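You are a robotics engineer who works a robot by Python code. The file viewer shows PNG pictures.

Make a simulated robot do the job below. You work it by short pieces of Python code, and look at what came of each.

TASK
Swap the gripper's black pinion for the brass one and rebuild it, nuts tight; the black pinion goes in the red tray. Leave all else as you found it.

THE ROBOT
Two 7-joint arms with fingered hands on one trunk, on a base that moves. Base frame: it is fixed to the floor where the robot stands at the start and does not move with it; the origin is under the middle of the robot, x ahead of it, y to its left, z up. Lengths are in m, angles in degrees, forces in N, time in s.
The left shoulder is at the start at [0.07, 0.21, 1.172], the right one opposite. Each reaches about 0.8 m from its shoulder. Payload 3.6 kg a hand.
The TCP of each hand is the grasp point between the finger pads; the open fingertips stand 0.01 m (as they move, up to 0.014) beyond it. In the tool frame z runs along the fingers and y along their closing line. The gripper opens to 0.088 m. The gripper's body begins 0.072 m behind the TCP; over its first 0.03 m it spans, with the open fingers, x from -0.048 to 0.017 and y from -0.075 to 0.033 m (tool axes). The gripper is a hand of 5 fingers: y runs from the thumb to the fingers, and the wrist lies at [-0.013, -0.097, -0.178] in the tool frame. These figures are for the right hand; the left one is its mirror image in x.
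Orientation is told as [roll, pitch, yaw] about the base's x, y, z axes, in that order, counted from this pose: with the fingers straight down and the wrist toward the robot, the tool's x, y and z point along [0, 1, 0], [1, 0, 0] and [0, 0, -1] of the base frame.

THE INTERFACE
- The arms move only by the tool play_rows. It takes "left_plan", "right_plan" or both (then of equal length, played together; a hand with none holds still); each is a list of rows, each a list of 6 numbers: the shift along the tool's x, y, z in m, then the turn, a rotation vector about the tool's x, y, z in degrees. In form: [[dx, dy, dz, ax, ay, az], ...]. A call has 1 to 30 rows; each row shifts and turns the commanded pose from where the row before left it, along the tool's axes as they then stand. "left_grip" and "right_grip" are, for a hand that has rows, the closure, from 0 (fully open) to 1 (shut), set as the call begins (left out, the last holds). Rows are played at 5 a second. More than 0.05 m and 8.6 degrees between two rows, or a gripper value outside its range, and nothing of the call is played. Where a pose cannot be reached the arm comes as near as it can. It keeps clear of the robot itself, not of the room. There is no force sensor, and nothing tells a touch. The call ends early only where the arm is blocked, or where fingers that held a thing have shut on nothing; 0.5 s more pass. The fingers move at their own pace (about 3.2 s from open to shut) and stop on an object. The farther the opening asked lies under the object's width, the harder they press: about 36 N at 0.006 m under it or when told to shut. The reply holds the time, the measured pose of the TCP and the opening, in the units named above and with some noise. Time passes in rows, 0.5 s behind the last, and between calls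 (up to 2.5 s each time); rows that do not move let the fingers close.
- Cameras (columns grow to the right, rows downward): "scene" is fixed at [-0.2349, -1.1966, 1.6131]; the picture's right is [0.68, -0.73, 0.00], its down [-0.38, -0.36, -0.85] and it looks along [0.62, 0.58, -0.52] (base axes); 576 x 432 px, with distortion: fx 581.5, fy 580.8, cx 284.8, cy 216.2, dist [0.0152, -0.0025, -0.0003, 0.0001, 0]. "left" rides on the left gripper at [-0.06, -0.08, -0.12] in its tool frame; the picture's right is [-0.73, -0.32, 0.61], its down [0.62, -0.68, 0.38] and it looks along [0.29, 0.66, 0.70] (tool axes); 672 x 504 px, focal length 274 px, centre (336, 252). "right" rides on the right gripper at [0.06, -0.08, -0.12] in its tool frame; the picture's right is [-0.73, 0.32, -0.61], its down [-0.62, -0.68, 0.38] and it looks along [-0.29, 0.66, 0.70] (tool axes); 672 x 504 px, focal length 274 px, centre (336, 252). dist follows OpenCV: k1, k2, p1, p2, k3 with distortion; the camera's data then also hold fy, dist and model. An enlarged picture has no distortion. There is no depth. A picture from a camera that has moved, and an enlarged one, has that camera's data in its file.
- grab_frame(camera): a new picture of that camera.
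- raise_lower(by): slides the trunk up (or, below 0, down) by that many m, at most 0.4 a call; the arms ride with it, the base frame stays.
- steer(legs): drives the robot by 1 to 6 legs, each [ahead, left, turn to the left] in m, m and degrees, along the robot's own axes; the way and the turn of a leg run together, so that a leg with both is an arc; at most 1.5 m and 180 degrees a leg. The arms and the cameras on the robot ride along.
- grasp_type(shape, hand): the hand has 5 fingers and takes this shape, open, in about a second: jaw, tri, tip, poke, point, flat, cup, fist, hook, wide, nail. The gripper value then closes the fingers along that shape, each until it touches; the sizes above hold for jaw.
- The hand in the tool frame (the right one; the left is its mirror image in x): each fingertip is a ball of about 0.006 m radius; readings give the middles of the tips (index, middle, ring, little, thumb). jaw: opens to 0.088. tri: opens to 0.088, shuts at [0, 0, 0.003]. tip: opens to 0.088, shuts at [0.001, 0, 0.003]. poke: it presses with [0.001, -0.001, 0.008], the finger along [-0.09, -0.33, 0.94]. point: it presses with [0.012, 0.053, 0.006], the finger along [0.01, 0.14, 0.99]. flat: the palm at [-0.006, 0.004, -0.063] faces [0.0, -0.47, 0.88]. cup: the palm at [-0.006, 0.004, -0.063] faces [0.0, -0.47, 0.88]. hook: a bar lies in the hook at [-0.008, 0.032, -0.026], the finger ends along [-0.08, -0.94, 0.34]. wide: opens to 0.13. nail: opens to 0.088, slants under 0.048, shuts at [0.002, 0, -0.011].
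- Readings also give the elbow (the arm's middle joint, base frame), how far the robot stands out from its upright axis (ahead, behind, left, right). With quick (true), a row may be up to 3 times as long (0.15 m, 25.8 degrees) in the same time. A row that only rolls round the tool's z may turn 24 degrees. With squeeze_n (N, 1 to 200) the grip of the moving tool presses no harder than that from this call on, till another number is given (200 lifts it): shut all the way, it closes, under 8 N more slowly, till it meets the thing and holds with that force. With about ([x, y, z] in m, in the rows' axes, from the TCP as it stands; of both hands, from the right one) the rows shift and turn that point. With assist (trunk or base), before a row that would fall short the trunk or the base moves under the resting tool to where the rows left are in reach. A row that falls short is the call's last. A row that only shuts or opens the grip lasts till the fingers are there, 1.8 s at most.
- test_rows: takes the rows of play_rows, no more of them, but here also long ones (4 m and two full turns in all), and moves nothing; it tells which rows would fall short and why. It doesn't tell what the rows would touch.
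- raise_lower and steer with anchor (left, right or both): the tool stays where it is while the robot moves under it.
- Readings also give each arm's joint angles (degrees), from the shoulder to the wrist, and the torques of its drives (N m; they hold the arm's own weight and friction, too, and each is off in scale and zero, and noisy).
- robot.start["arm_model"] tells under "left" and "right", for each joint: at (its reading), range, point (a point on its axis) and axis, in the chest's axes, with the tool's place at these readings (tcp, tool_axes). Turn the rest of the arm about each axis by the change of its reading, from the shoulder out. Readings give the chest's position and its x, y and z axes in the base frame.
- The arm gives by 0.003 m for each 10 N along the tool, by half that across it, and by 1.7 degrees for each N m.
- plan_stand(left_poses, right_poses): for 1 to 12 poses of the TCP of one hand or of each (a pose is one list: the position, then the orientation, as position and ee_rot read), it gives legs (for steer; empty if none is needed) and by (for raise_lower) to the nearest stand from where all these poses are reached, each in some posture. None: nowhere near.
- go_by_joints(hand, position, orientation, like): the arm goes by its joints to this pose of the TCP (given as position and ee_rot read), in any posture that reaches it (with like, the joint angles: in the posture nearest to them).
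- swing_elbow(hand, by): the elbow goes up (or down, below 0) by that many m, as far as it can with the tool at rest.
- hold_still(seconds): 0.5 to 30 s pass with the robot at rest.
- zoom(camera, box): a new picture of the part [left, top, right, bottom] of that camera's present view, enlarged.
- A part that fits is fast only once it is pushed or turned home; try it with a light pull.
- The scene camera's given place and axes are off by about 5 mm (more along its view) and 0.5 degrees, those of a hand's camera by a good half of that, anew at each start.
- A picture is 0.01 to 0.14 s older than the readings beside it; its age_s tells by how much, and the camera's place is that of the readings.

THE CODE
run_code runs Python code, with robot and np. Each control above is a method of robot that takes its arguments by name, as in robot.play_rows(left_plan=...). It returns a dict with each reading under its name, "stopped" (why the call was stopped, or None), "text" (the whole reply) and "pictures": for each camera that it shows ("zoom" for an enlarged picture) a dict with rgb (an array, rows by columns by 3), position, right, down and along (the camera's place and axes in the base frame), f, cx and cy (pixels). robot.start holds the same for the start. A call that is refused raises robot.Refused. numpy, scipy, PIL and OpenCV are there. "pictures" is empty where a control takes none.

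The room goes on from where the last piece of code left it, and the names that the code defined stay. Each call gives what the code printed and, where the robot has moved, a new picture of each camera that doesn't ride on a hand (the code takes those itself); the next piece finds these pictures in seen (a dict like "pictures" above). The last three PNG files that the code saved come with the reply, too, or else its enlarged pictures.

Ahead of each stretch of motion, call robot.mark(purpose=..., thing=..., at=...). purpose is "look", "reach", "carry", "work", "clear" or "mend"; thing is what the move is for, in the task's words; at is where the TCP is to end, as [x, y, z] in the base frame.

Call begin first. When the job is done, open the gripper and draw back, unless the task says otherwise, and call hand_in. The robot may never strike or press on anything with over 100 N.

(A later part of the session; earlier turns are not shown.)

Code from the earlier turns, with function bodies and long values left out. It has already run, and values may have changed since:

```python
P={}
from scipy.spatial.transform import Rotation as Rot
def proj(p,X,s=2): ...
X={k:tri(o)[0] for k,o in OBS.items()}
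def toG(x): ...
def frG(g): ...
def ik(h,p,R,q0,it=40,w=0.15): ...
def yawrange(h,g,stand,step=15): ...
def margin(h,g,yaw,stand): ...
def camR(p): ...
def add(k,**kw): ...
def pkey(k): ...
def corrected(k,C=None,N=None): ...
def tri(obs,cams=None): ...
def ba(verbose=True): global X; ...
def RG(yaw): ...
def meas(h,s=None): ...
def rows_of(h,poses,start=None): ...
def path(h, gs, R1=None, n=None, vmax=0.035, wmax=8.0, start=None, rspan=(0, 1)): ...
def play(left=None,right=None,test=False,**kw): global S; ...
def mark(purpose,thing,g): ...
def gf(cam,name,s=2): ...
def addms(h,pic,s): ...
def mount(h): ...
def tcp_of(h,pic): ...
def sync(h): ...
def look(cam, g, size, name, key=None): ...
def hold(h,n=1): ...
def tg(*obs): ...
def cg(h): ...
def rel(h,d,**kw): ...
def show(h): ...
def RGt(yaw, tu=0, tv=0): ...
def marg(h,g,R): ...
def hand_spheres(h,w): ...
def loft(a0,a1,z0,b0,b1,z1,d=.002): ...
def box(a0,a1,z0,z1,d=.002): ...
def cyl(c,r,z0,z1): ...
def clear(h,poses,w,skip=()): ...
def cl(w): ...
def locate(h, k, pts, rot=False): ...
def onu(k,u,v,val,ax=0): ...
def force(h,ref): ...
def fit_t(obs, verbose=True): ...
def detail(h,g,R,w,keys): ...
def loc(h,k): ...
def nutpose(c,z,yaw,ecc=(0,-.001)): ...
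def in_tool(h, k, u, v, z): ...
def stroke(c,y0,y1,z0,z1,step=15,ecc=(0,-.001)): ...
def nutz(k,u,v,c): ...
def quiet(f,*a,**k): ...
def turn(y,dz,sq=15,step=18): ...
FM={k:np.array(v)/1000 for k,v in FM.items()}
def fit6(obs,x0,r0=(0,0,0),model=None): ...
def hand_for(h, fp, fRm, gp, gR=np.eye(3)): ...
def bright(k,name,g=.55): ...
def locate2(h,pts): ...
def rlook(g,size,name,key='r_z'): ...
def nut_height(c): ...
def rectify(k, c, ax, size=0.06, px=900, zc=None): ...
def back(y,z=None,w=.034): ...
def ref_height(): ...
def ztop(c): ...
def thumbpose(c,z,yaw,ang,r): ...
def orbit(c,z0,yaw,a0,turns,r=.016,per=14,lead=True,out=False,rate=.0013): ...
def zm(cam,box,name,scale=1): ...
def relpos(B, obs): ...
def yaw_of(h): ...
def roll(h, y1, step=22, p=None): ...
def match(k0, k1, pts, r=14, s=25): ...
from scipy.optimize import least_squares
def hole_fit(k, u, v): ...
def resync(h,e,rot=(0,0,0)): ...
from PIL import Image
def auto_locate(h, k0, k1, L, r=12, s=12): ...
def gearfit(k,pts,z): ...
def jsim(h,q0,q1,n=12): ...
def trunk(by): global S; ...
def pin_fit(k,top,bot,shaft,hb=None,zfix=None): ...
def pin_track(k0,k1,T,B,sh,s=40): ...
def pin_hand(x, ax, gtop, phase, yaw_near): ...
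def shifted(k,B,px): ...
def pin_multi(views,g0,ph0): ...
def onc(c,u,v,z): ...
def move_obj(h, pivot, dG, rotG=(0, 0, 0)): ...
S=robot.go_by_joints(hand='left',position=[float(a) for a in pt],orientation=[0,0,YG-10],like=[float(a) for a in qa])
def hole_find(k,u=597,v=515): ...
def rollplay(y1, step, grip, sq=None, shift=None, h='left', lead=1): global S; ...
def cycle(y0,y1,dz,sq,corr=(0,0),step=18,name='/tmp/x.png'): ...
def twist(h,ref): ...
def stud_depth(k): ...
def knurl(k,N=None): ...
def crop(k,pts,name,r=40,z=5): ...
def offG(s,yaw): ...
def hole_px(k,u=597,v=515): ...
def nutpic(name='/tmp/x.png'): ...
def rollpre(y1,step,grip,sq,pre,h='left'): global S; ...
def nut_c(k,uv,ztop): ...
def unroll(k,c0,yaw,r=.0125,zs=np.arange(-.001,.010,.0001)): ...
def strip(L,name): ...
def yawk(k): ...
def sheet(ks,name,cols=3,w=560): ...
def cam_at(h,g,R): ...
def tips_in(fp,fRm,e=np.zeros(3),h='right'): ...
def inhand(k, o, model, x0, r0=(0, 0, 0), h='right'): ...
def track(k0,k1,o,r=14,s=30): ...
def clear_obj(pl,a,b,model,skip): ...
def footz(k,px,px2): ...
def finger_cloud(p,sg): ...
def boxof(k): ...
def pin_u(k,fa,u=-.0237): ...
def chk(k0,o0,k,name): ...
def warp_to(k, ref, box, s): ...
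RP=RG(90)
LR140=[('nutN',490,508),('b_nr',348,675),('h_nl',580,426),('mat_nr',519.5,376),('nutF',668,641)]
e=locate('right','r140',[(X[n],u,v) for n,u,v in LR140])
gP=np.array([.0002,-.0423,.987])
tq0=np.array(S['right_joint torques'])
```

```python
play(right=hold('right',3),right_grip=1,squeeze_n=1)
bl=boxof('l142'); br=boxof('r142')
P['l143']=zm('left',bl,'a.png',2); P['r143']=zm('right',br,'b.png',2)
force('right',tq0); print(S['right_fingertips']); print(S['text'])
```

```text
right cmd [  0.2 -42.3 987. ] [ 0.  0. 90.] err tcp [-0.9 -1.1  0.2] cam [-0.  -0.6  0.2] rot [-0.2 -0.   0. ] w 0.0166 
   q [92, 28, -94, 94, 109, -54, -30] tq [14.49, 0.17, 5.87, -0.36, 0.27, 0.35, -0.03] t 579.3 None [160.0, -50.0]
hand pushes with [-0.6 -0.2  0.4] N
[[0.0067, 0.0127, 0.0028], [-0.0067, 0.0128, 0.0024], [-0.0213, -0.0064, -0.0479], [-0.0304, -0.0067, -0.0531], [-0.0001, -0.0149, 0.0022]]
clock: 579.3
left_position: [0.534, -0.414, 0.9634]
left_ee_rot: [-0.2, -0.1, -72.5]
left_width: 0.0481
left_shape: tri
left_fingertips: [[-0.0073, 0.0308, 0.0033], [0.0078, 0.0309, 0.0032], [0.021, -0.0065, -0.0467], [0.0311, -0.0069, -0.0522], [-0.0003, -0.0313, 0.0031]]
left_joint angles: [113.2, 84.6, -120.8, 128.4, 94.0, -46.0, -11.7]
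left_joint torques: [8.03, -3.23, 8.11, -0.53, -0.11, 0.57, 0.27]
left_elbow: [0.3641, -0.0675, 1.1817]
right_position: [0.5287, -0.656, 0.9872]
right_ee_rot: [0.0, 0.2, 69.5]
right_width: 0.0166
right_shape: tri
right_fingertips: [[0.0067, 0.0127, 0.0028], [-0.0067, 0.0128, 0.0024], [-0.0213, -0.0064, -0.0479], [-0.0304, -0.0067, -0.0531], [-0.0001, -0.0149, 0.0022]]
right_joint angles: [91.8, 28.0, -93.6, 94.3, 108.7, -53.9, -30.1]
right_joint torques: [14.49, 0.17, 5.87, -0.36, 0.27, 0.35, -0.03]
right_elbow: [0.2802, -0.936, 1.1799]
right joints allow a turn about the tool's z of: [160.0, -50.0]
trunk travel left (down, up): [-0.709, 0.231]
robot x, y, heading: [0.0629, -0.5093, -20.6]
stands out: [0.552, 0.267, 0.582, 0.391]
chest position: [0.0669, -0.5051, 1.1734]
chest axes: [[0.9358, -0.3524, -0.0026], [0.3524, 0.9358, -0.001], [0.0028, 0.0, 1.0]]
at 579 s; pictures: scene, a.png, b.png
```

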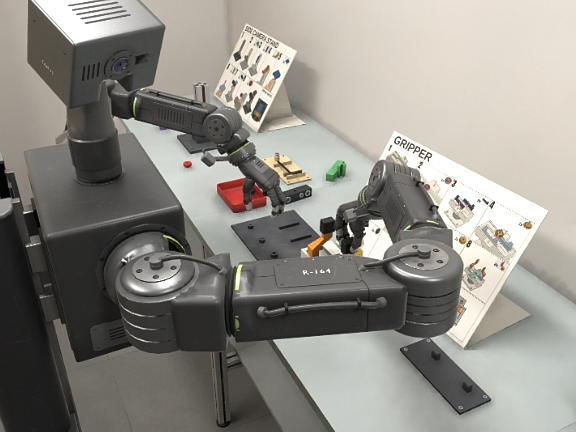

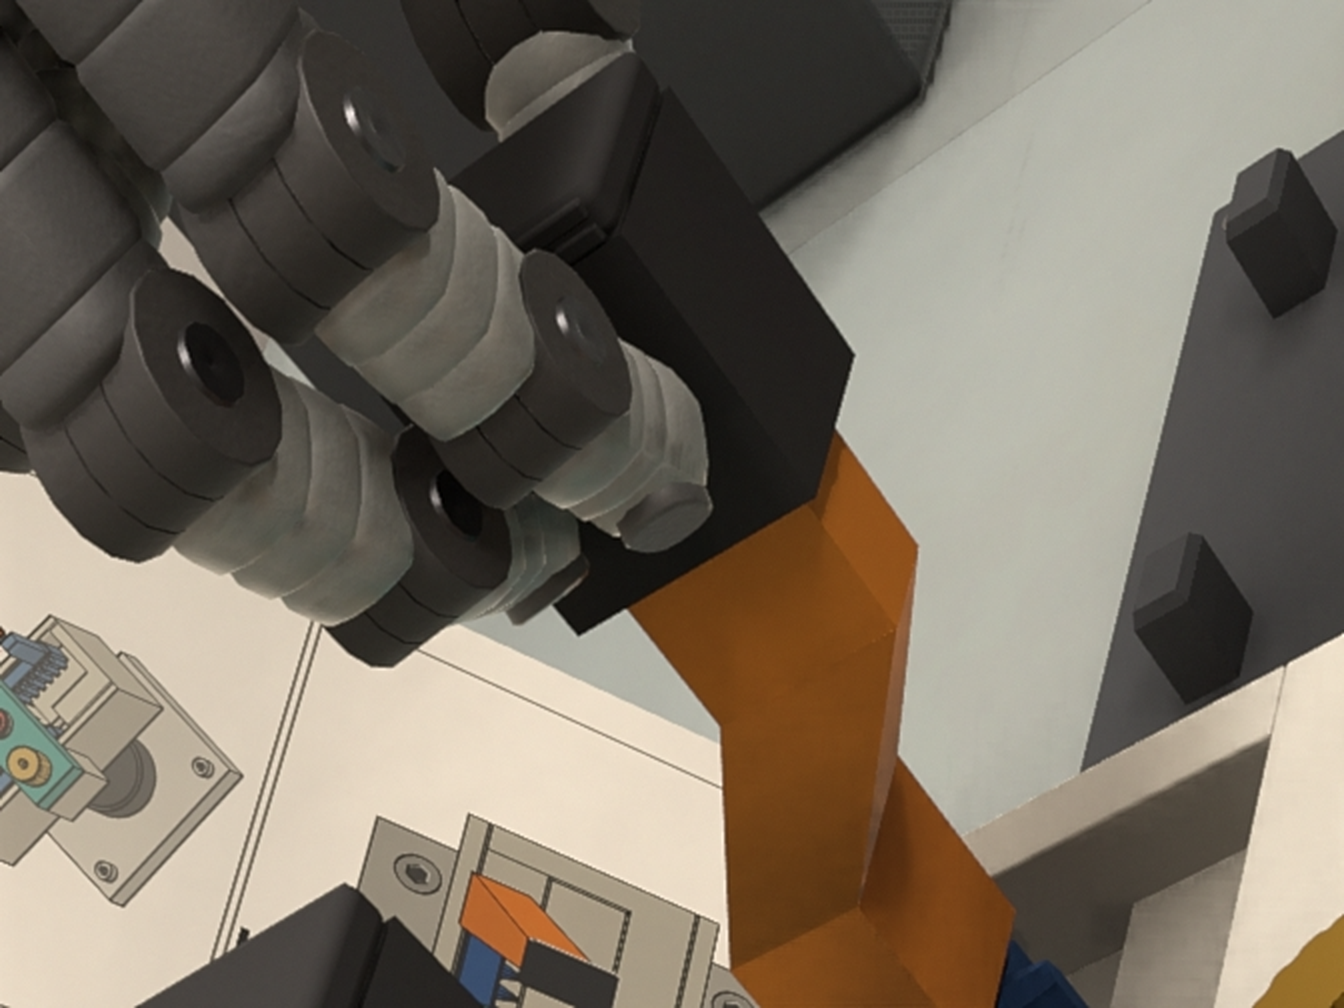

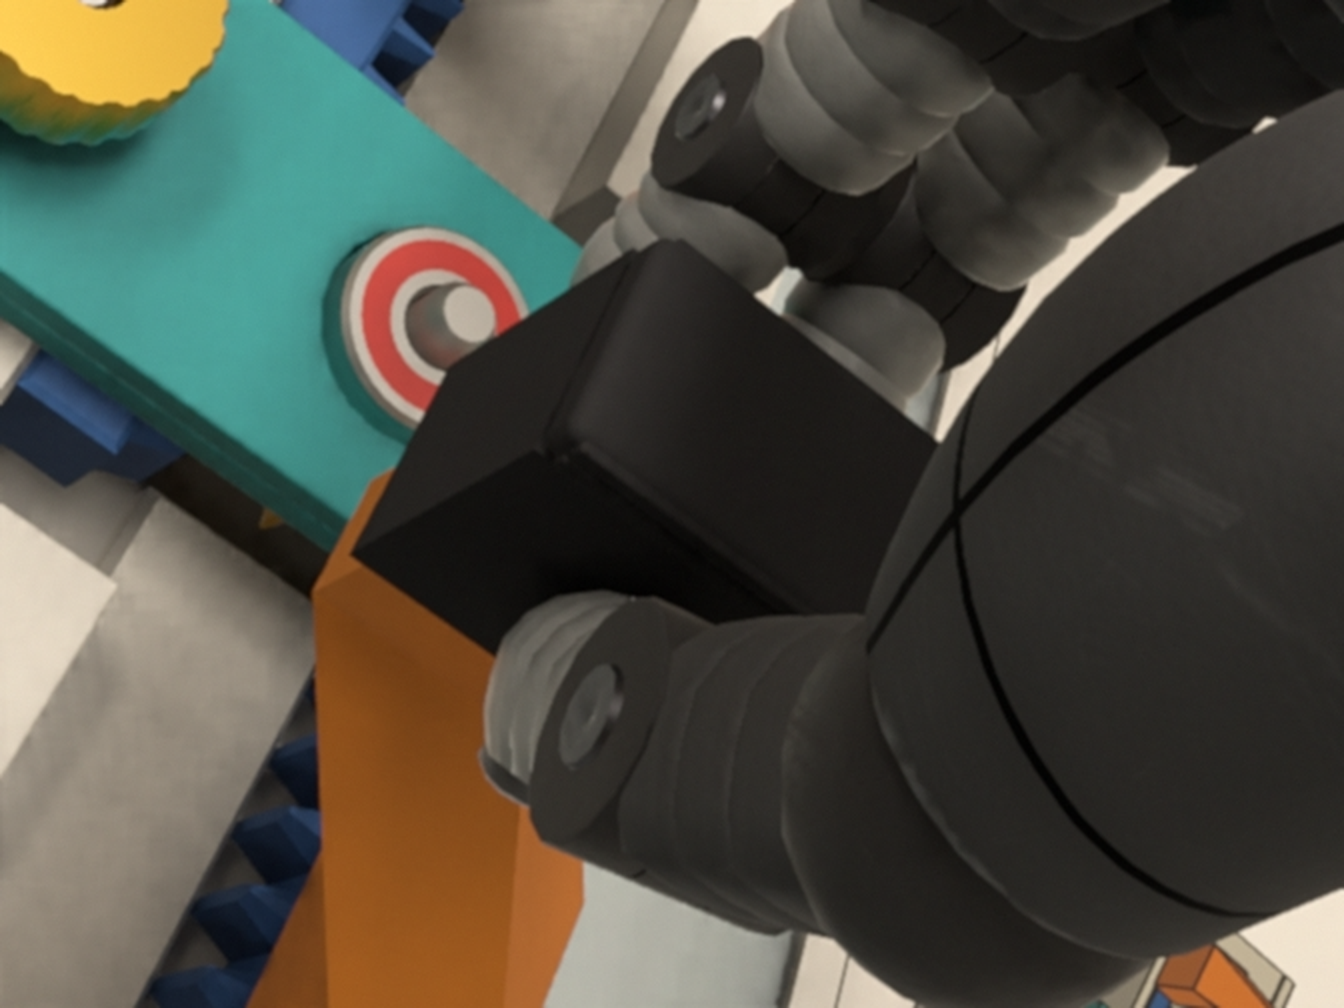

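```python
print(FM)
look('left',np.array([0.024,-.056,.915]),.07,'a.png','l144')
look('right',np.array([0.024,-.056,.915]),.08,'b.png','r144')
P['l144b']=zm('left',boxof('l141b'),'c.png',2)
```

```text
{'f++1': array([0.008 , 0.0101, 0.0204]), 'f+-1': array([ 0.008 , -0.0101,  0.0204]), 'f--1': array([-0.008 , -0.0101,  0.0204]), 'f-+1': array([-0.008 ,  0.0101,  0.0204]), 'f++0': array([0.008 , 0.0101, 0.    ]), 'f+-0': array([ 0.008 , -0.0101,  0.    ]), 'f--0': array([-0.008 , -0.0101,  0.    ]), 'f-+0': array([-0.008 ,  0.0101,  0.    ]), 'n--': array([-0.0342,  0.0078,  0.0465]), 'n+-': array([-0.0142,  0.0078,  0.0465]), 'n-+': array([-0.0342,  0.018 ,  0.0465]), 'n++': array([-0.0142,  0.018 ,  0.0465]), 'p--0': array([-0.0372,  0.0048,  0.0604]), 'p+-0': array([-0.0112,  0.0048,  0.0604]), 'p-+0': array([-0.0372,  0.021 ,  0.0604]), 'p++0': array([-0.0112,  0.021 ,  0.0604]), 'p--1': array([-0.0372,  0.0048,  0.0852]), 'p+-1': array([-0.0112,  0.0048,  0.0852]), 'p-+1': array([-0.0372,  0.021 ,  0.0852]), 'p++1': array([-0.0112,  0.021 ,  0.0852])}
at 579 s; pictures: a.png, b.png, c.png
```

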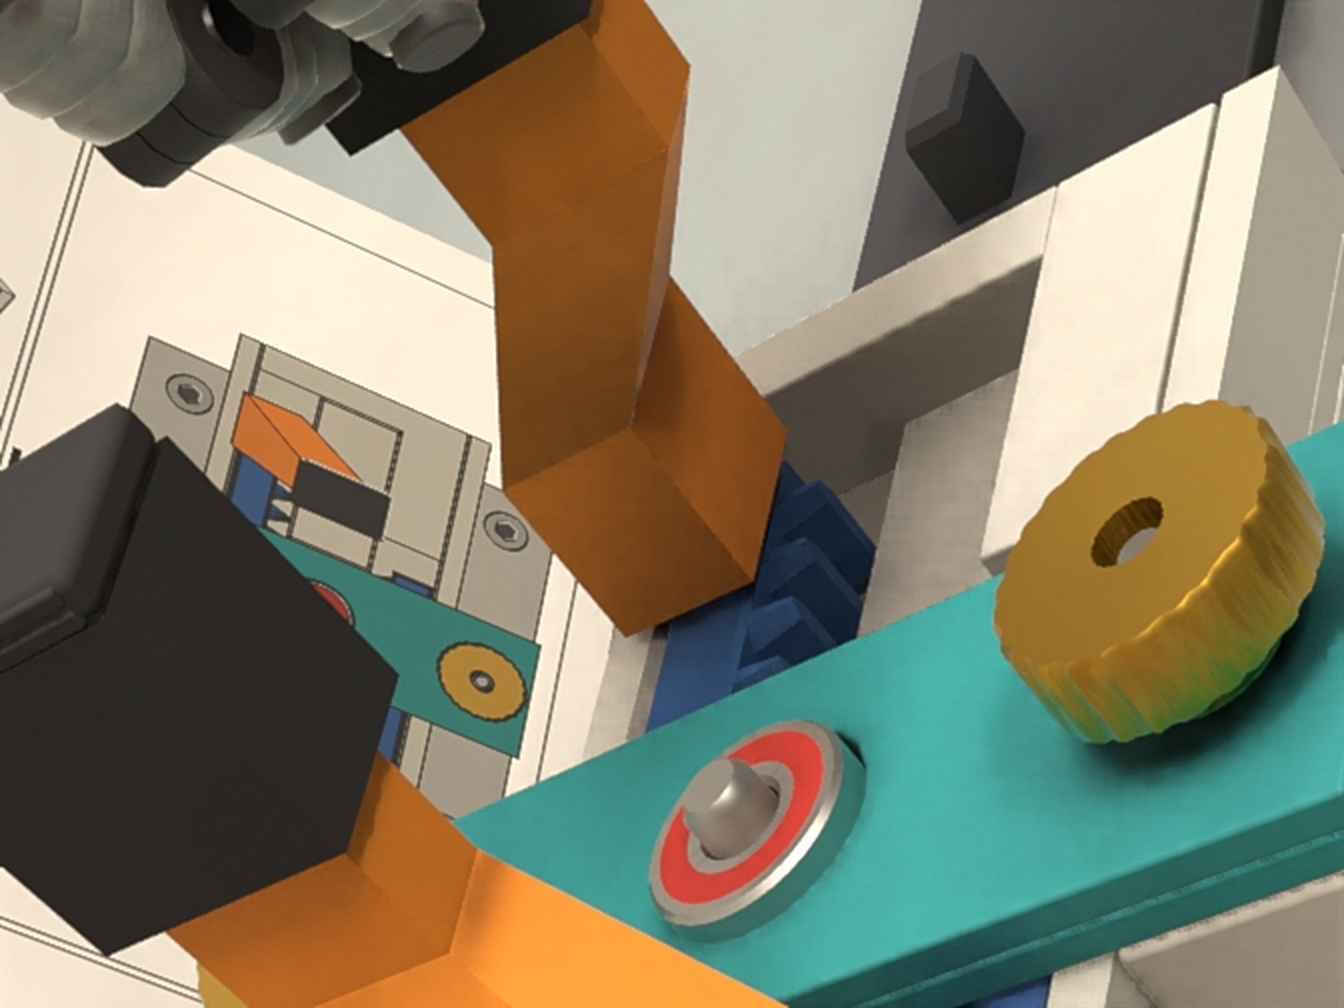

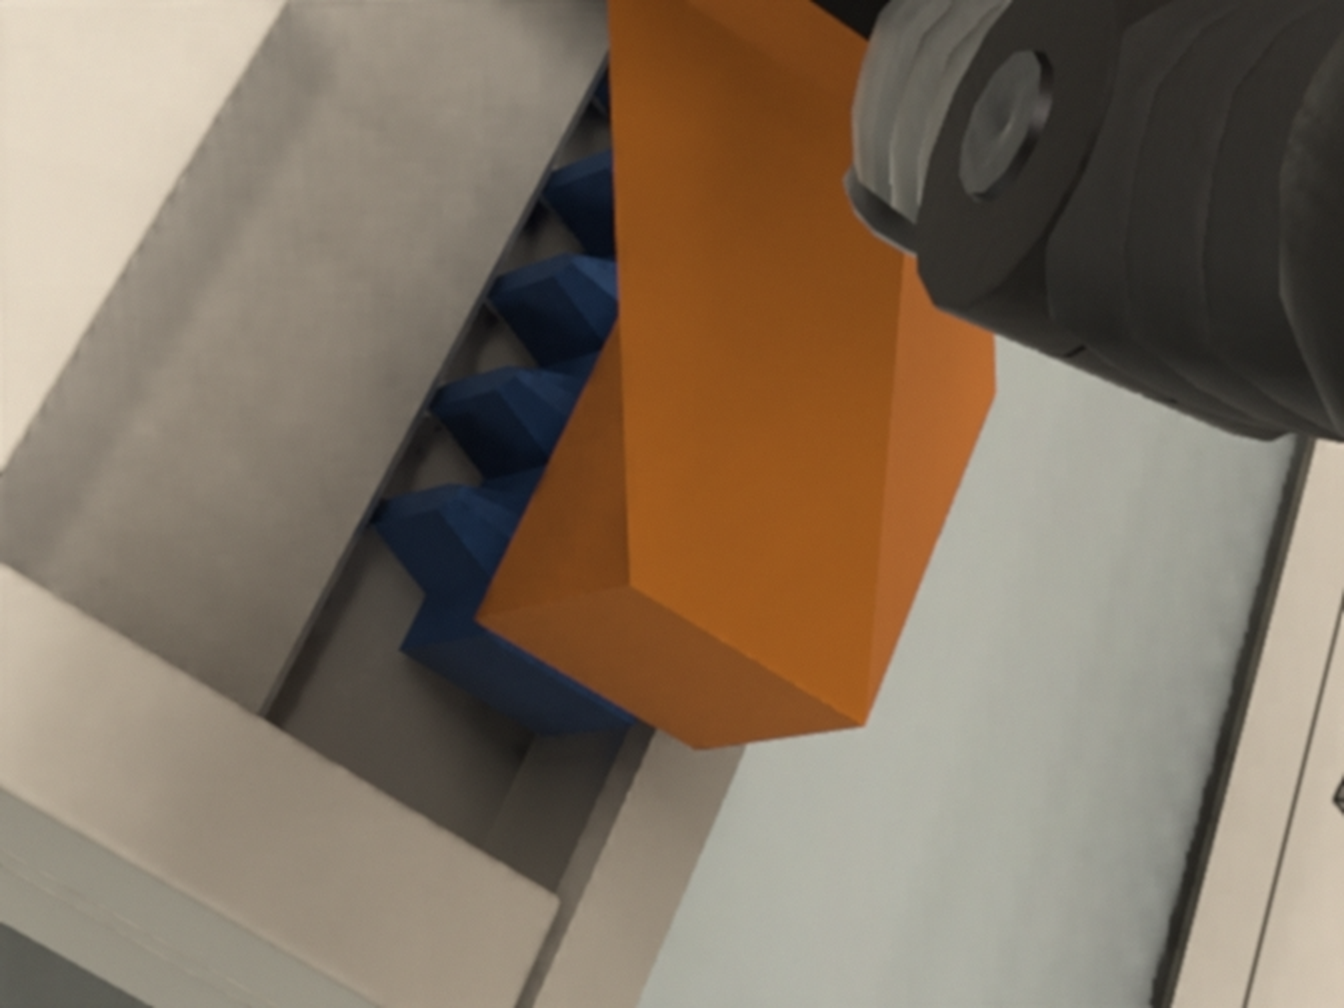

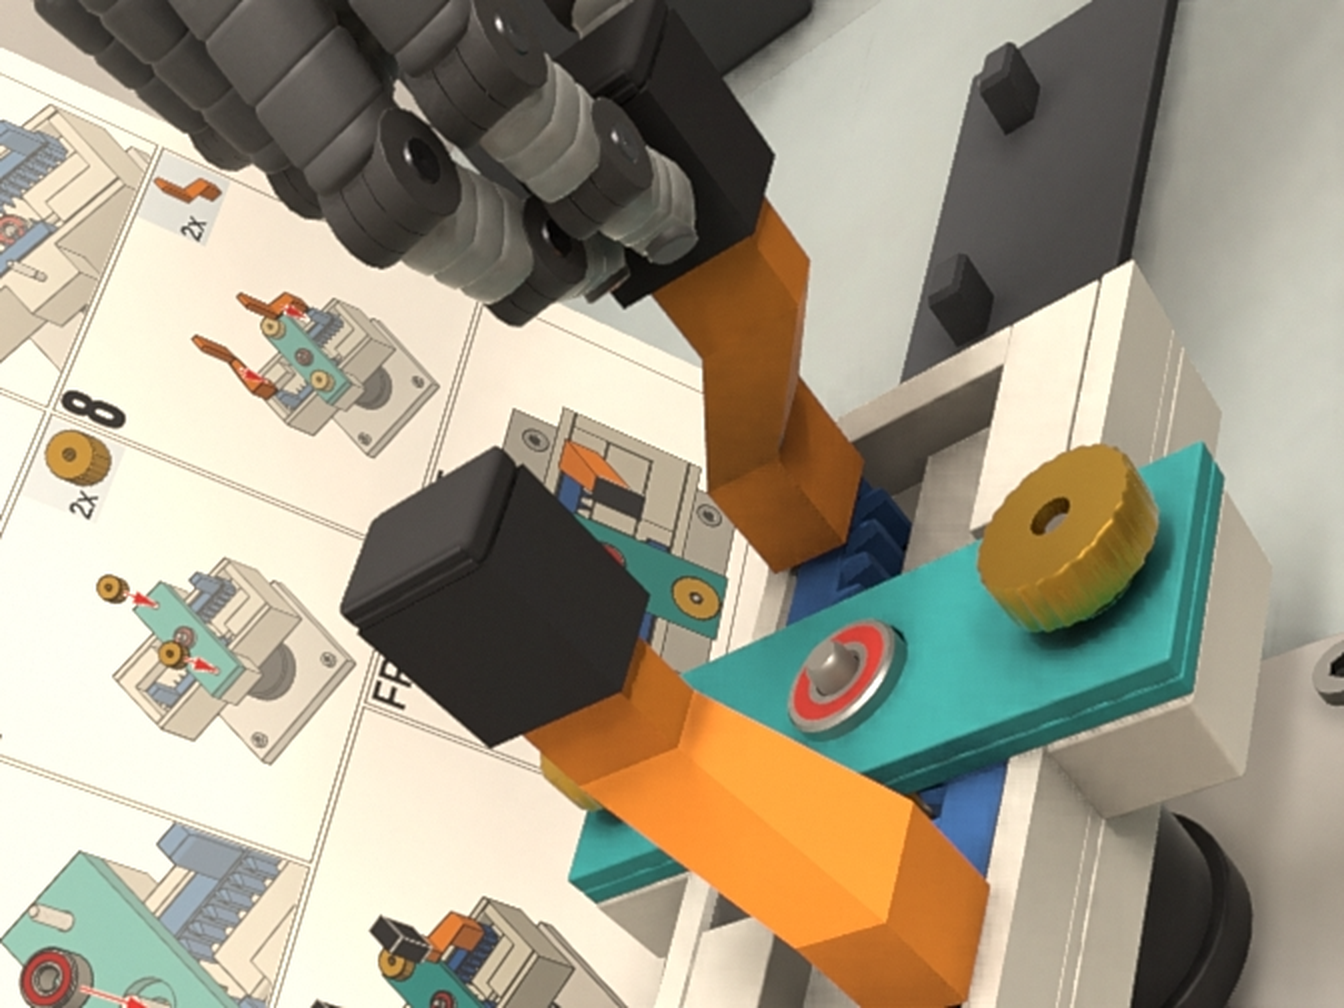

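```python
ptsR=[(467,313),(117,583),(157,497),(235,825),(275,755),(198,903),(160,985),(118,452),(66,487)]
m=match('r142','r143',ptsR,r=16,s=20)
for p,x in zip(ptsR,m): print('R',p,np.round(np.array(x[:2])-p,1),x[2])
ptsL=[(835,665),(1055,518),(1137,262),(1207,445),(912,530),(880,492),(858,560),(843,570),(800,585),(779,576),(846,546),(864,462),(783,461),(714,495),(811,270),(705,372),(627,326),(775,172),(495,750),(652,596),(993,887),(888,926),(505,450)]
m=match('l141b','l144b',ptsL,r=9,s=25)
for p,x in zip(ptsL,m): print('L',p,np.round(np.array(x[:2])-p,1),x[2])
print([k for k in P.keys()][-120:])
```

```text
R (467, 313) [9.5 9.5] 0.94
R (117, 583) [ 1. -3.] 0.99
R (157, 497) [ 0.  -2.5] 0.99
R (235, 825) [-4.  7.] 0.99
R (275, 755) [-4.  6.] 1.0
R (198, 903) [-4.5  7.5] 0.99
R (160, 985) [-4.5  7. ] 0.98
R (118, 452) [ 1.  -2.5] 0.99
R (66, 487) [ 0.5 -2.5] 1.0
L (835, 665) [-3.5 -2.5] 1.0
L (1055, 518) [-4.5 -2. ] 0.99
L (1137, 262) [-4.5 -1. ] 0.99
L (1207, 445) [-5.  -1.5] 0.99
L (912, 530) [-3.  -4.5] 0.99
L (880, 492) [-3.5 -4.5] 0.97
L (858, 560) [-2.5 -5. ] 0.95
L (843, 570) [-3.  -4.5] 0.92
L (800, 585) [-3. -1.] 0.97
L (779, 576) [-2.5 -4. ] 0.98
L (846, 546) [-3.5 -5. ] 0.98
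L (864, 462) [-2.5 -2.5] 0.99
L (783, 461) [ -3. -12.] 0.79
L (714, 495) [-2.5 -3.5] 0.94
L (811, 270) [ -2. -12.] 1.0
L (705, 372) [ -2.5 -13.5] 0.98
L (627, 326) [ -2.5 -19. ] 0.98
L (775, 172) [ -1.5 -16.5] 1.0
L (495, 750) [-2.5 -3. ] 0.99
L (652, 596) [-3.5 -2.5] 0.99
L (993, 887) [-4.5 -3.5] 0.99
L (888, 926) [-4.  -3.5] 0.98
L (505, 450) [-1.5 -1.5] 0.99
['l70', 'lh0', 'lh1', 'rh1', 'sh1', 'l71', 'lh2', 'rh2', 'l72', 'sh2', 'lh3', 'rh3', 'lv0', 'lv1', 'rh4', 'sh4', 'l73', 'l74', 'lw0', 'lw1', 'lw2', 'lw3', 'lw4', 'lw5', 'lw6', 'sp0', 'lp9', 'rp9', 'r80', 'l80', 'r81', 'l81', 's81', 'r82', 'l82', 's82', 'r83', 'r84', 'l84', 'r85', 'l85', 'r86', 'l86', 's86', 'r87', 'r88', 'l88', 'r89', 'l89', 'r90', 'l90', 'r91', 'l91', 'l92', 'r92', 'r93', 'r94', 'r95', 's95', 'r96', 'r97', 'l96', 'r98', 'r99', 'l99', 's99', 'r100', 'r101', 'l100', 's100', 'r102', 'r103', 'r104', 'r105', 'r106', 'r107', 'l106', 'r108', 'r109', 'r110', 'r111', 'l110', 's110', 'r112', 'r113', 'r114', 'r115', 'r116', 'r117', 'r118', 'r119', 'r120', 'r121', 'r122', 'r123', 'r124', 'r125', 'r126', 'r126f', 'r127', 'r127f', 'r128', 'r128f', 'r130', 'r130f', 'l130', 's130', 's140', 'l140', 'r140', 'r141', 'l141', 'l141b', 'l142', 'r142', 'l143', 'r143', 'l144', 'r144', 'l144b']
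at 579 s; pictures: none, as the robot has not moved
```

```python
ptsR=[(362,68),(432,50),(395,92),(400,32),(320,40),(612,190),(552,220),(585,252)]
m=match('r142','r143',ptsR,r=12,s=14)
for p,x in zip(ptsR,m): print('R',p,np.round(np.array(x[:2])-p,1),x[2])
def pair(k0,k1,box,name,z=3):
    W=Image.new('RGB',((box[2]-box[0])*z*2,(box[3]-box[1])*z))
    for i,k in enumerate((k0,k1)):
        im=Image.fromarray(P[k]['rgb']).resize((1344,1008),Image.LANCZOS).crop(box).resize(((box[2]-box[0])*z,(box[3]-box[1])*z),Image.BICUBIC)
        a=np.array(im).astype(float)/255; a=(a**.6*255).astype(np.uint8)
        W.paste(Image.fromarray(a),(i*(box[2]-box[0])*z,0))
    W.save(name)
pair('r142','r143',(280,0,500,150),'a.png')
pair('l141b','l144b',(700,420,930,650),'b.png')
pair('l142','l143',(540,330,940,760),'c.png',2)
print(X.keys()); print({k:np.round(toG(v)*1000,1) for k,v in X.items()})
```

```text
R (362, 68) [ 1. -3.] 1.0
R (432, 50) [ 1.  -2.5] 0.99
R (395, 92) [ 1.  -2.5] 1.0
R (400, 32) [ 1.  -2.5] 0.99
R (320, 40) [ 2. -2.] 0.99
R (612, 190) [ 1.5 -2.5] 0.97
R (552, 220) [ 0.5 -2.5] 1.0
R (585, 252) [14. 13.] 0.64
dict_keys(['mat_nr', 'mat_nl', 'mat_fl', 'mat_fr', 'peg1', 'peg2', 'bp_top', 'nutN', 'shaft', 'cov_nl', 'cov_nr', 'cov_fr', 'b_nl', 'b_nr', 'h_nl', 'h_nr', 'h_fr', 'fL_a', 'fL_b', 'fL_c', 'fR_b', 'fR_c', 'fR_d', 'padL_a', 'padL_b', 'padL_c', 'padR_a', 'padR_b', 'fp_fl', 'fp_nl', 'fp_fr', 'fp_nr', 't1_b', 't2_b', 't1_c', 't2_c', 'nutF', 'h_fl', 'studN', 'studF'])
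{'mat_nr': array([-81.5, 161.3, 826.5]), 'mat_nl': array([-81.5, 355. , 826.6]), 'mat_fl': array([ 82.2, 355.2, 826.6]), 'mat_fr': array([ 82.4, 161.4, 826.7]), 'peg1': array([-49.6, 328.1, 837.6]), 'peg2': array([-49.6, 258.1, 837.6]), 'bp_top': array([-49.6, 190.2, 862.3]), 'nutN': array([-47.7,  -1.6, 931. ]), 'shaft': array([  0.3,  -1.5, 923.8]), 'cov_nl': array([-61.3,  19.2, 916.7]), 'cov_nr': array([-61.2, -22.5, 916.2]), 'cov_fr': array([ 63.4, -19.8, 914.7]), 'b_nl': array([-45.6,  54.5, 833.5]), 'b_nr': array([-45.7, -57.4, 833.4]), 'h_nl': array([-36.5,  83.1, 909.2]), 'h_nr': array([-36.6, -86.7, 909. ]), 'h_fr': array([ 37.3, -86.1, 908.5]), 'fL_a': array([-31.5,  63.4, 929.9]), 'fL_b': array([-31.8,  42.9, 930.1]), 'fL_c': array([-31.3,  43.3, 909.8]), 'fR_b': array([ 16.1, -66.7, 929.9]), 'fR_c': array([ 16.4, -66.6, 909.3]), 'fR_d': array([ 32.3, -66.3, 929.8]), 'padL_a': array([-12.9,  48.3, 969.8]), 'padL_b': array([-12.7,  32.7, 969.5]), 'padL_c': array([ 13.4,  32.4, 970. ]), 'padR_a': array([-12.8, -35.6, 969.8]), 'padR_b': array([-12.8, -51.9, 969.8]), 'fp_fl': array([  97.3, -194.1,  826.6]), 'fp_nl': array([  43.4, -194.2,  826.7]), 'fp_fr': array([  97.5, -347.9,  826.5]), 'fp_nr': array([  43.4, -347.9,  826.7]), 't1_b': array([  75.6, -229.4,  826. ]), 't2_b': array([  75.5, -314.1,  826.1]), 't1_c': array([  76. , -242.9,  825.8]), 't2_c': array([  75.8, -327.8,  825.9]), 'nutF': array([ 48.1,  -1.7, 930.8]), 'h_fl': array([ 37.4,  83.6, 908.7]), 'studN': array([-47.7,  -1.5, 928.7]), 'studF': array([ 48.2,  -1.7, 928.7])}
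at 579 s; pictures: a.png, b.png, c.png
```

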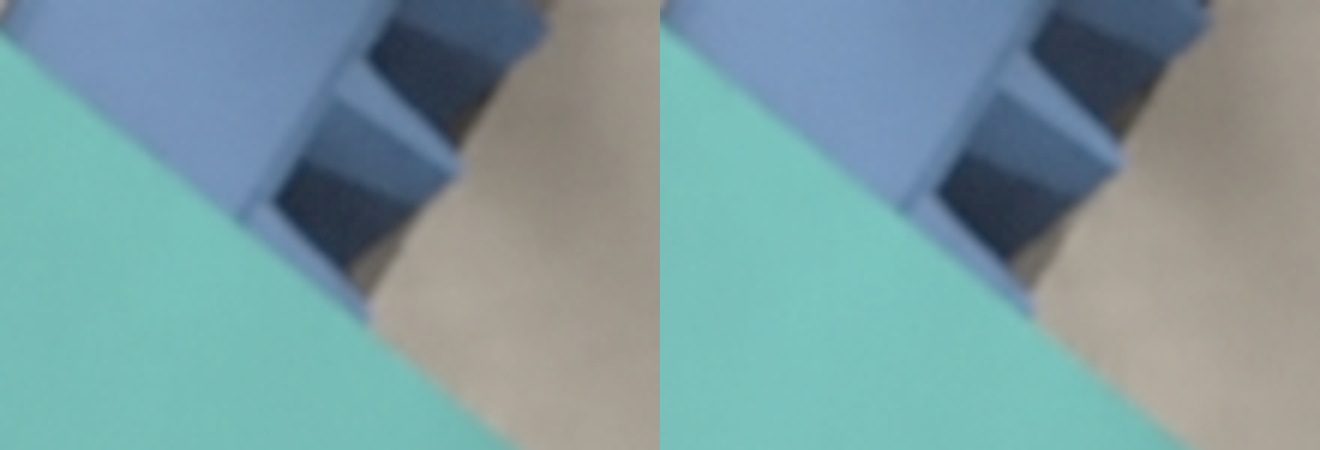

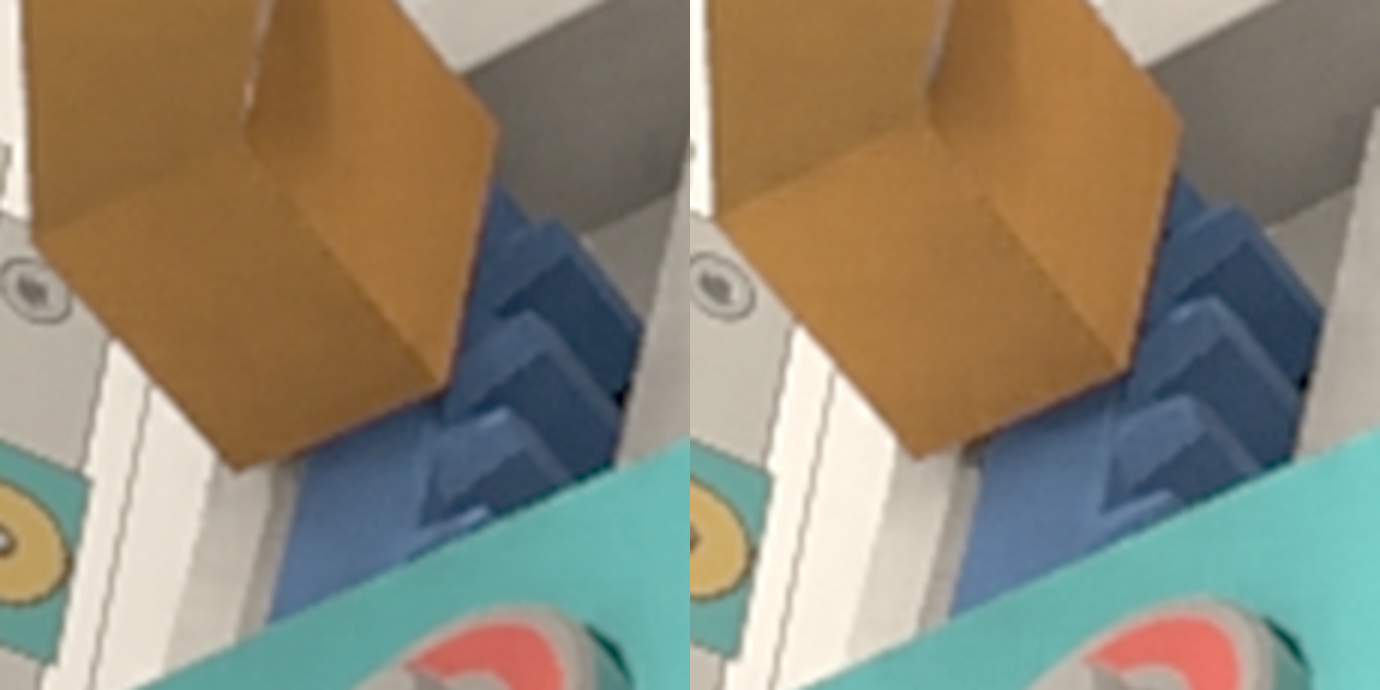

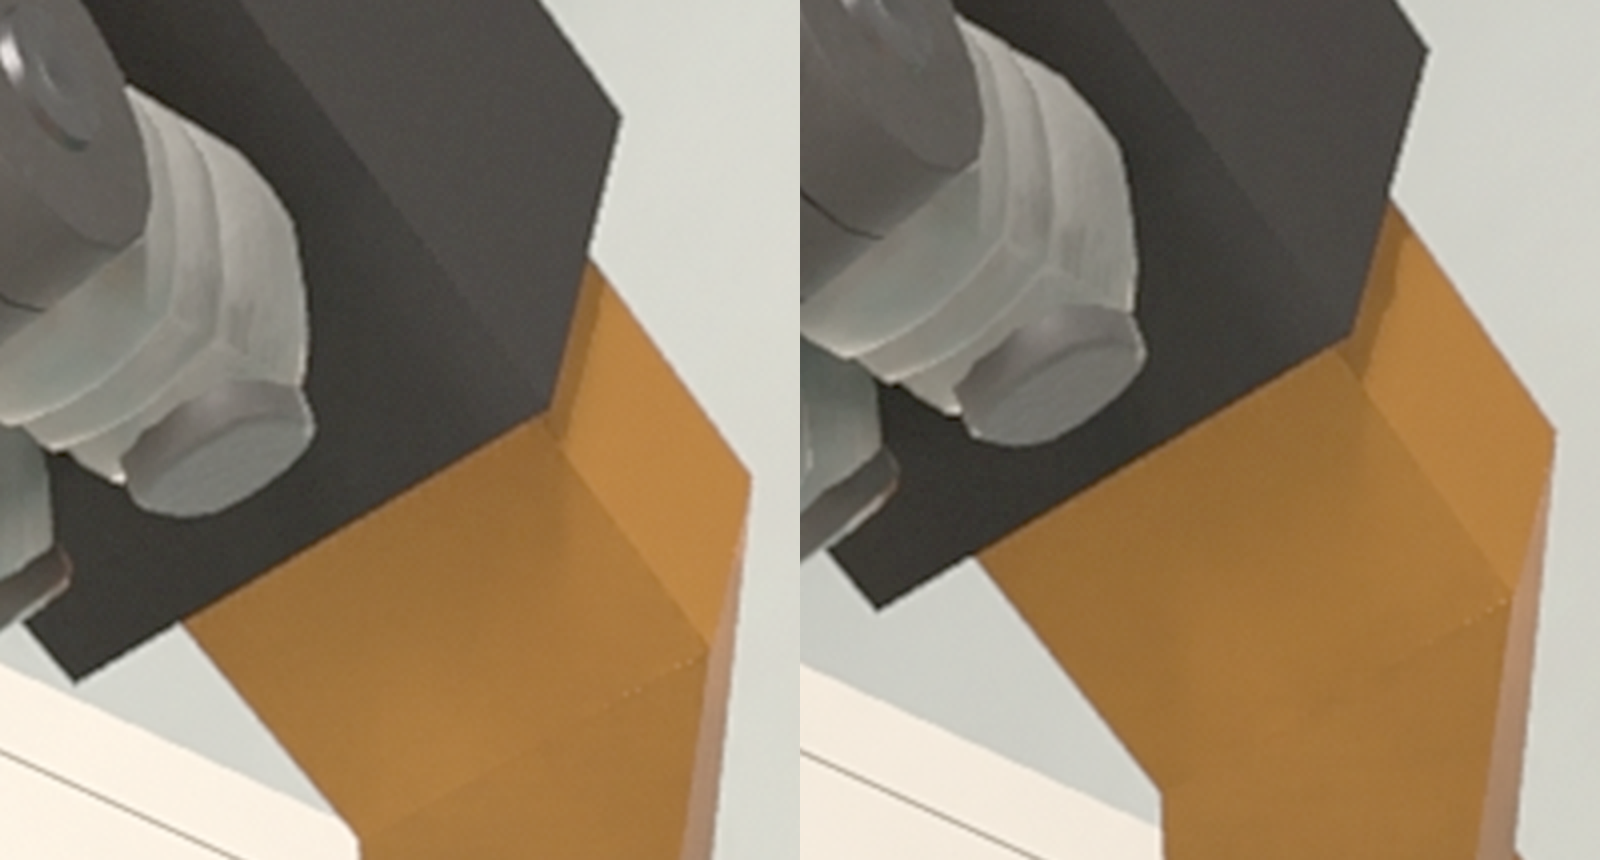

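```python
print(LR140)
crop('l141b',[(779,576),(846,546),(864,462),(783,461),(712,497),(811,270),(801,318),(705,372),(627,326)],'a.png',r=24,z=8)
crop('l144b',[(776,572),(845,542),(864,461),(780,453),(709,491),(809,258),(799,306),(702,358),(624,307)],'b.png',r=24,z=8)
```

```text
[('nutN', 490, 508), ('b_nr', 348, 675), ('h_nl', 580, 426), ('mat_nr', 519.5, 376), ('nutF', 668, 641)]
at 579 s; pictures: a.png, b.png
```

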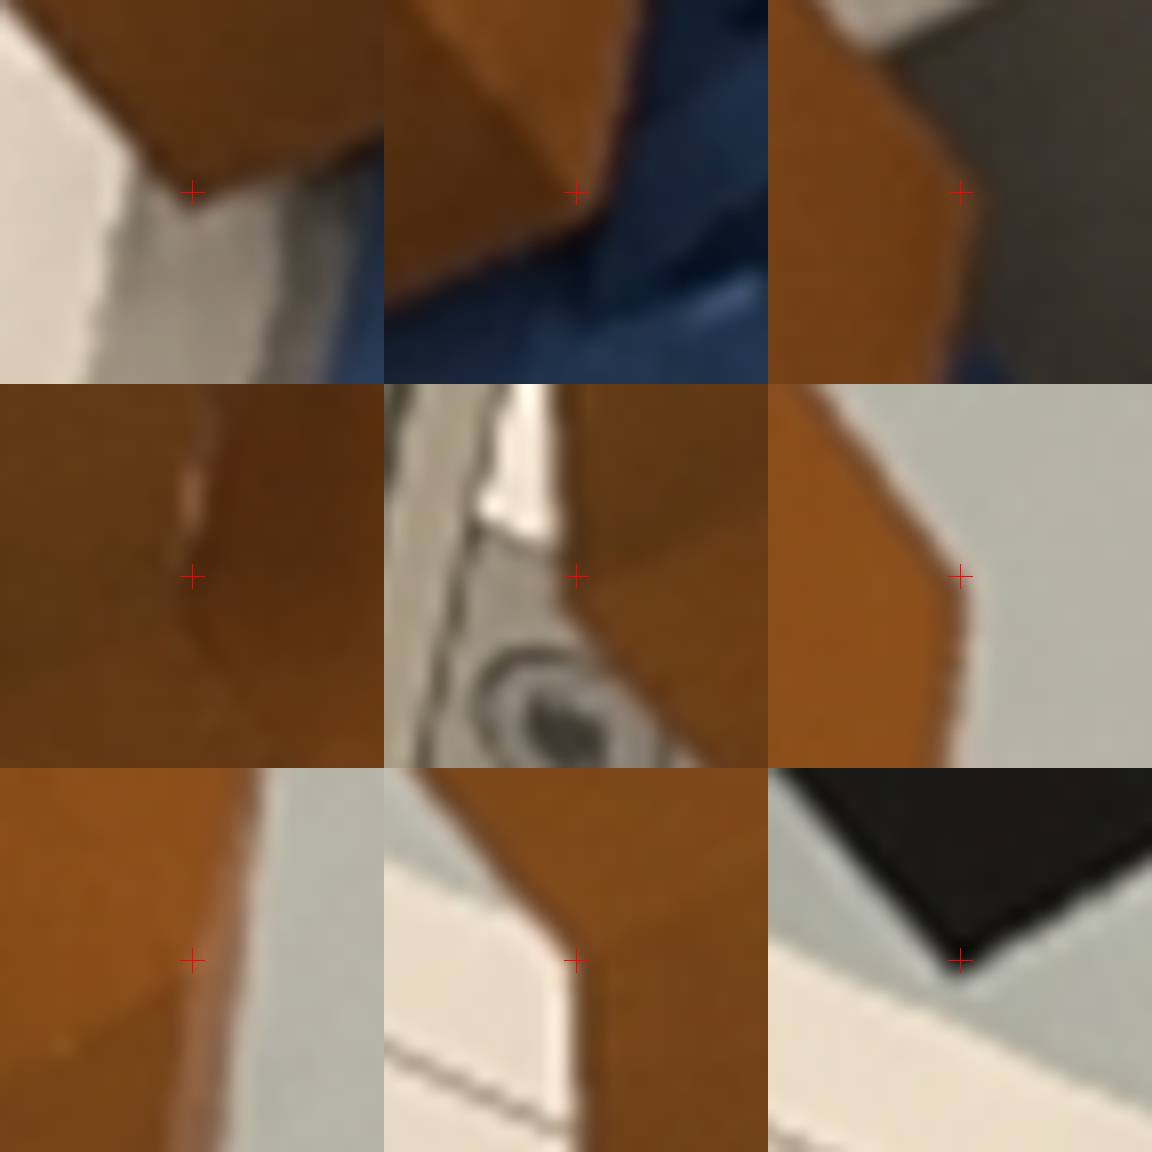

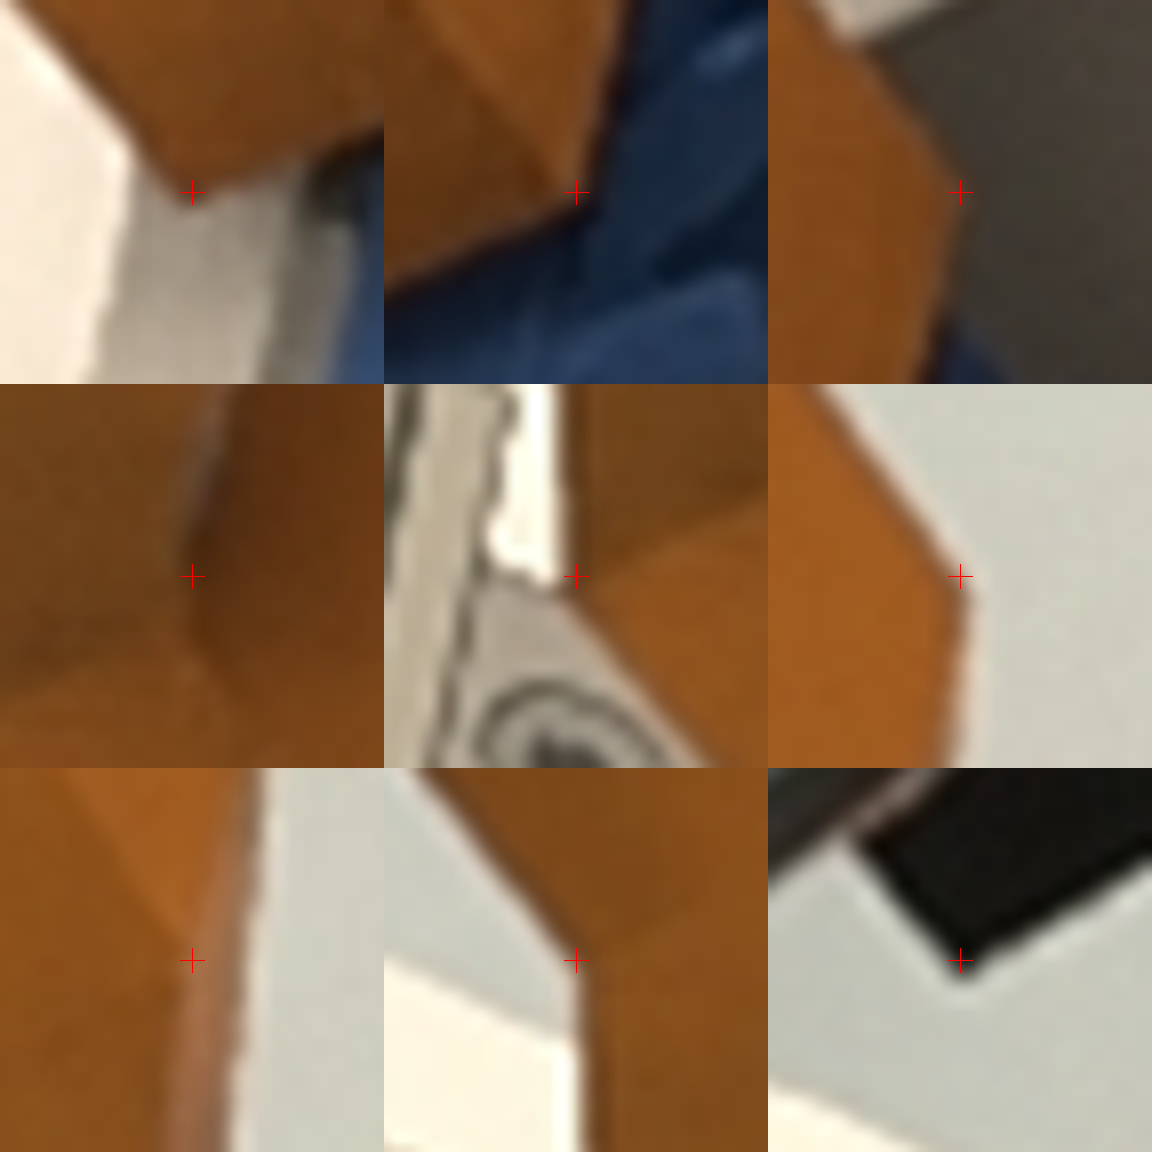

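```python
F0=np.array([.0243,-.0562,.9093])
def dfit(obs,piv=np.zeros(3),F0=F0,model=FM):
    # obs: (picture, model point name, du, dv) with the background shift removed
    def f(x):
        r=[]
        for k,n,du,dv in obs:
            c=corrected(k); m=model[n]
            r+=list(proj(c,frG(F0+piv+Rot.from_rotvec(x[3:]).apply(m-piv)+x[:3]))-proj(c,frG(F0+m))-[du,dv])
        return np.r_[r,x[3:]*10]
    s=least_squares(f,np.zeros(6)); print('d',np.round(s.x[:3]*1000,2),'rot',np.round(np.degrees(s.x[3:]),2),'res',np.round(s.fun[:-3],1)); return s.x
for n in FM: print(n,np.round(proj(corrected('r142'),frG(F0+FM[n]))),np.round(proj(corrected('l142'),frG(F0+FM[n]))))
pl=[(849,388),(815,534),(579,671),(914,568),(720,750),(1013,913),(736,982),(656,132),(1281,150),(1252,612),(243,776),(472,815)]
for p,x in zip(pl,match('l142','l143',pl,r=12,s=45)): print('L',p,np.round(np.array(x[:2])-p,1),x[2])
pr=[(325,566),(369,521),(378,462),(558,412),(458,343),(642,222)]
for p,x in zip(pr,match('r142','r143',pr,r=12,s=45)): print('R',p,np.round(np.array(x[:2])-p,1),x[2])
```

```text
f++1 [567. 906.] [734. 991.]
f+-1 [ 473. 1135.] [777. 842.]
f--1 [ 319. 1036.] [897. 775.]
f-+1 [426. 808.] [856. 928.]
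f++0 [447. 933.] [ 861. 1134.]
f+-0 [ 352. 1148.] [899. 988.]
f--0 [ 207. 1057.] [1018.  928.]
f-+0 [313. 844.] [ 982. 1077.]
n-- [317. 591.] [904. 564.]
n+- [524. 738.] [734. 667.]
n-+ [377. 480.] [881. 649.]
n++ [574. 625.] [709. 749.]
p--0 [359. 558.] [837. 385.]
p+-0 [644. 763.] [614. 532.]
p-+0 [457. 373.] [797. 522.]
p++0 [720. 574.] [572. 664.]
p--1 [559. 461.] [638. 112.]
p+-1 [867. 696.] [412. 285.]
p-+1 [654. 262.] [590. 253.]
p++1 [937. 491.] [363. 420.]
L (849, 388) [  3.5 -33.5] 1.0
L (815, 534) [  1. -37.] 0.99
L (579, 671) [  1.5 -36.5] 0.98
L (914, 568) [  2. -23.] 1.0
L (720, 750) [  1.  -23.5] 0.99
L (1013, 913) [ 0.5 -3.5] 0.99
L (736, 982) [ 0.5 -9.5] 0.86
L (656, 132) [  5.5 -39. ] 0.95
L (1281, 150) [-0.5 -0.5] 1.0
L (1252, 612) [-0.5 -1. ] 1.0
L (243, 776) [-0.5 -0.5] 1.0
L (472, 815) [-0.5 -0.5] 0.99
R (325, 566) [-10.  21.] 0.96
R (369, 521) [-16.   31.5] 1.0
R (378, 462) [-10.   21.5] 1.0
R (558, 412) [-16.5  38.5] 0.98
R (458, 343) [15.  6.] 0.93
R (642, 222) [12. 23.] 0.97
at 579 s; pictures: none, as the robot has not moved
```

```python
obsF=[('l142','n--',2.5,-22.5),('l142','n++',1.5,-23),('l142','f--0',1,-2.8),('r142','n--',-11,24),('r142','n-+',-11,24),('l141b','f++0',.8,-2),('l141b','f-+0',.3,-2.7),('l141b','f++1',0.5,-5)]
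x=dfit(obsF); x=dfit(obsF,piv=np.array([-.0242,.0129,.0604]))
obsP=[('l142','p--0',4,-33),('l142','p-+0',1.5,-36.5),('l142','p++0',2,-36),('l142','p--1',6,-38.5),('r142','p--0',-17,34),('r142','p--1',-17.5,41.5)]
x=dfit(obsP,piv=np.array([-.0242,.0129,.0604]))
```

```text
d [-0.04 -0.45  0.04] rot [1.66 0.22 0.9 ] res [-0.2  0.   0.1  0.7  0.4  0.8 -0.7  2.1  0.6 -2.2 -0.6 -0.8 -0.  -1.5 -0.  -0.2]
d [ 0.01 -2.59  0.47] rot [1.66 0.22 0.9 ] res [-0.2  0.   0.1  0.7  0.4  0.8 -0.7  2.1  0.6 -2.2 -0.6 -0.8 -0.  -1.5 -0.  -0.2]
d [-0.13 -3.13  0.81] rot [ 0.85 -0.01 -0.3 ] res [-0.2 -0.5 -0.2  0.1 -0.1  0.4 -0.4  0.1 -0.1 -0.  -0.6  0. ]
at 579 s; pictures: none, as the robot has not moved
```

```python
g1=gP+np.array([0,.002,0]); g2=g1+np.array([0,0,.003])
mark('work','right finger pad',g2)
play(right=[(frG(g1),RP),(frG((g1+g2)/2),RP),(frG(g2),RP)])
P['l145']=zm('left',bl,'a.png',2); P['r145']=zm('right',br,'b.png',2); P['l145f']=zm('left',boxof('l144'),'c.png',2); P['r145f']=zm('right',boxof('r144'),None,2)
force('right',tq0); print(S['right_fingertips'])
for p,x in zip(pl,match('l142','l145',pl,r=12,s=70)): print('L',p,np.round(np.array(x[:2])-p,1),x[2])
```

```text
right cmd [  0.2 -40.3 990. ] [ 0.  0. 90.] err tcp [ 0.6 -0.3  0.8] cam [ 0.4  0.2 -0.2] rot [-0.2 -0.   0. ] w 0.0165 
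   q [92, 28, -93, 94, 109, -54, -30] tq [15.1, -0.35, 6.14, -0.86, 0.35, 0.31, -0.01] t 580.4 None [160.0, -50.0]
hand pushes with [-0.7 -0.8  1.6] N
[[0.0066, 0.0128, 0.0041], [-0.0067, 0.0128, 0.0024], [-0.0213, -0.0068, -0.0477], [-0.0304, -0.0067, -0.0531], [-0.0001, -0.0149, 0.0022]]
L (849, 388) [-31.5 -41.5] 1.0
L (815, 534) [-31.5 -40. ] 0.99
L (579, 671) [-35.  -42.5] 0.98
L (914, 568) [-5.  -6.5] 1.0
L (720, 750) [-3. -4.] 0.99
L (1013, 913) [ 1.5 -5. ] 0.98
L (736, 982) [ 1.5 -0.5] 0.92
L (656, 132) [-29.5 -45.5] 0.93
L (1281, 150) [-0.5  0.5] 1.0
L (1252, 612) [-0.5  0. ] 0.99
L (243, 776) [0.  0.5] 1.0
L (472, 815) [-0.5  0.5] 0.99
at 580 s; pictures: scene, a.png, b.png, c.png
```

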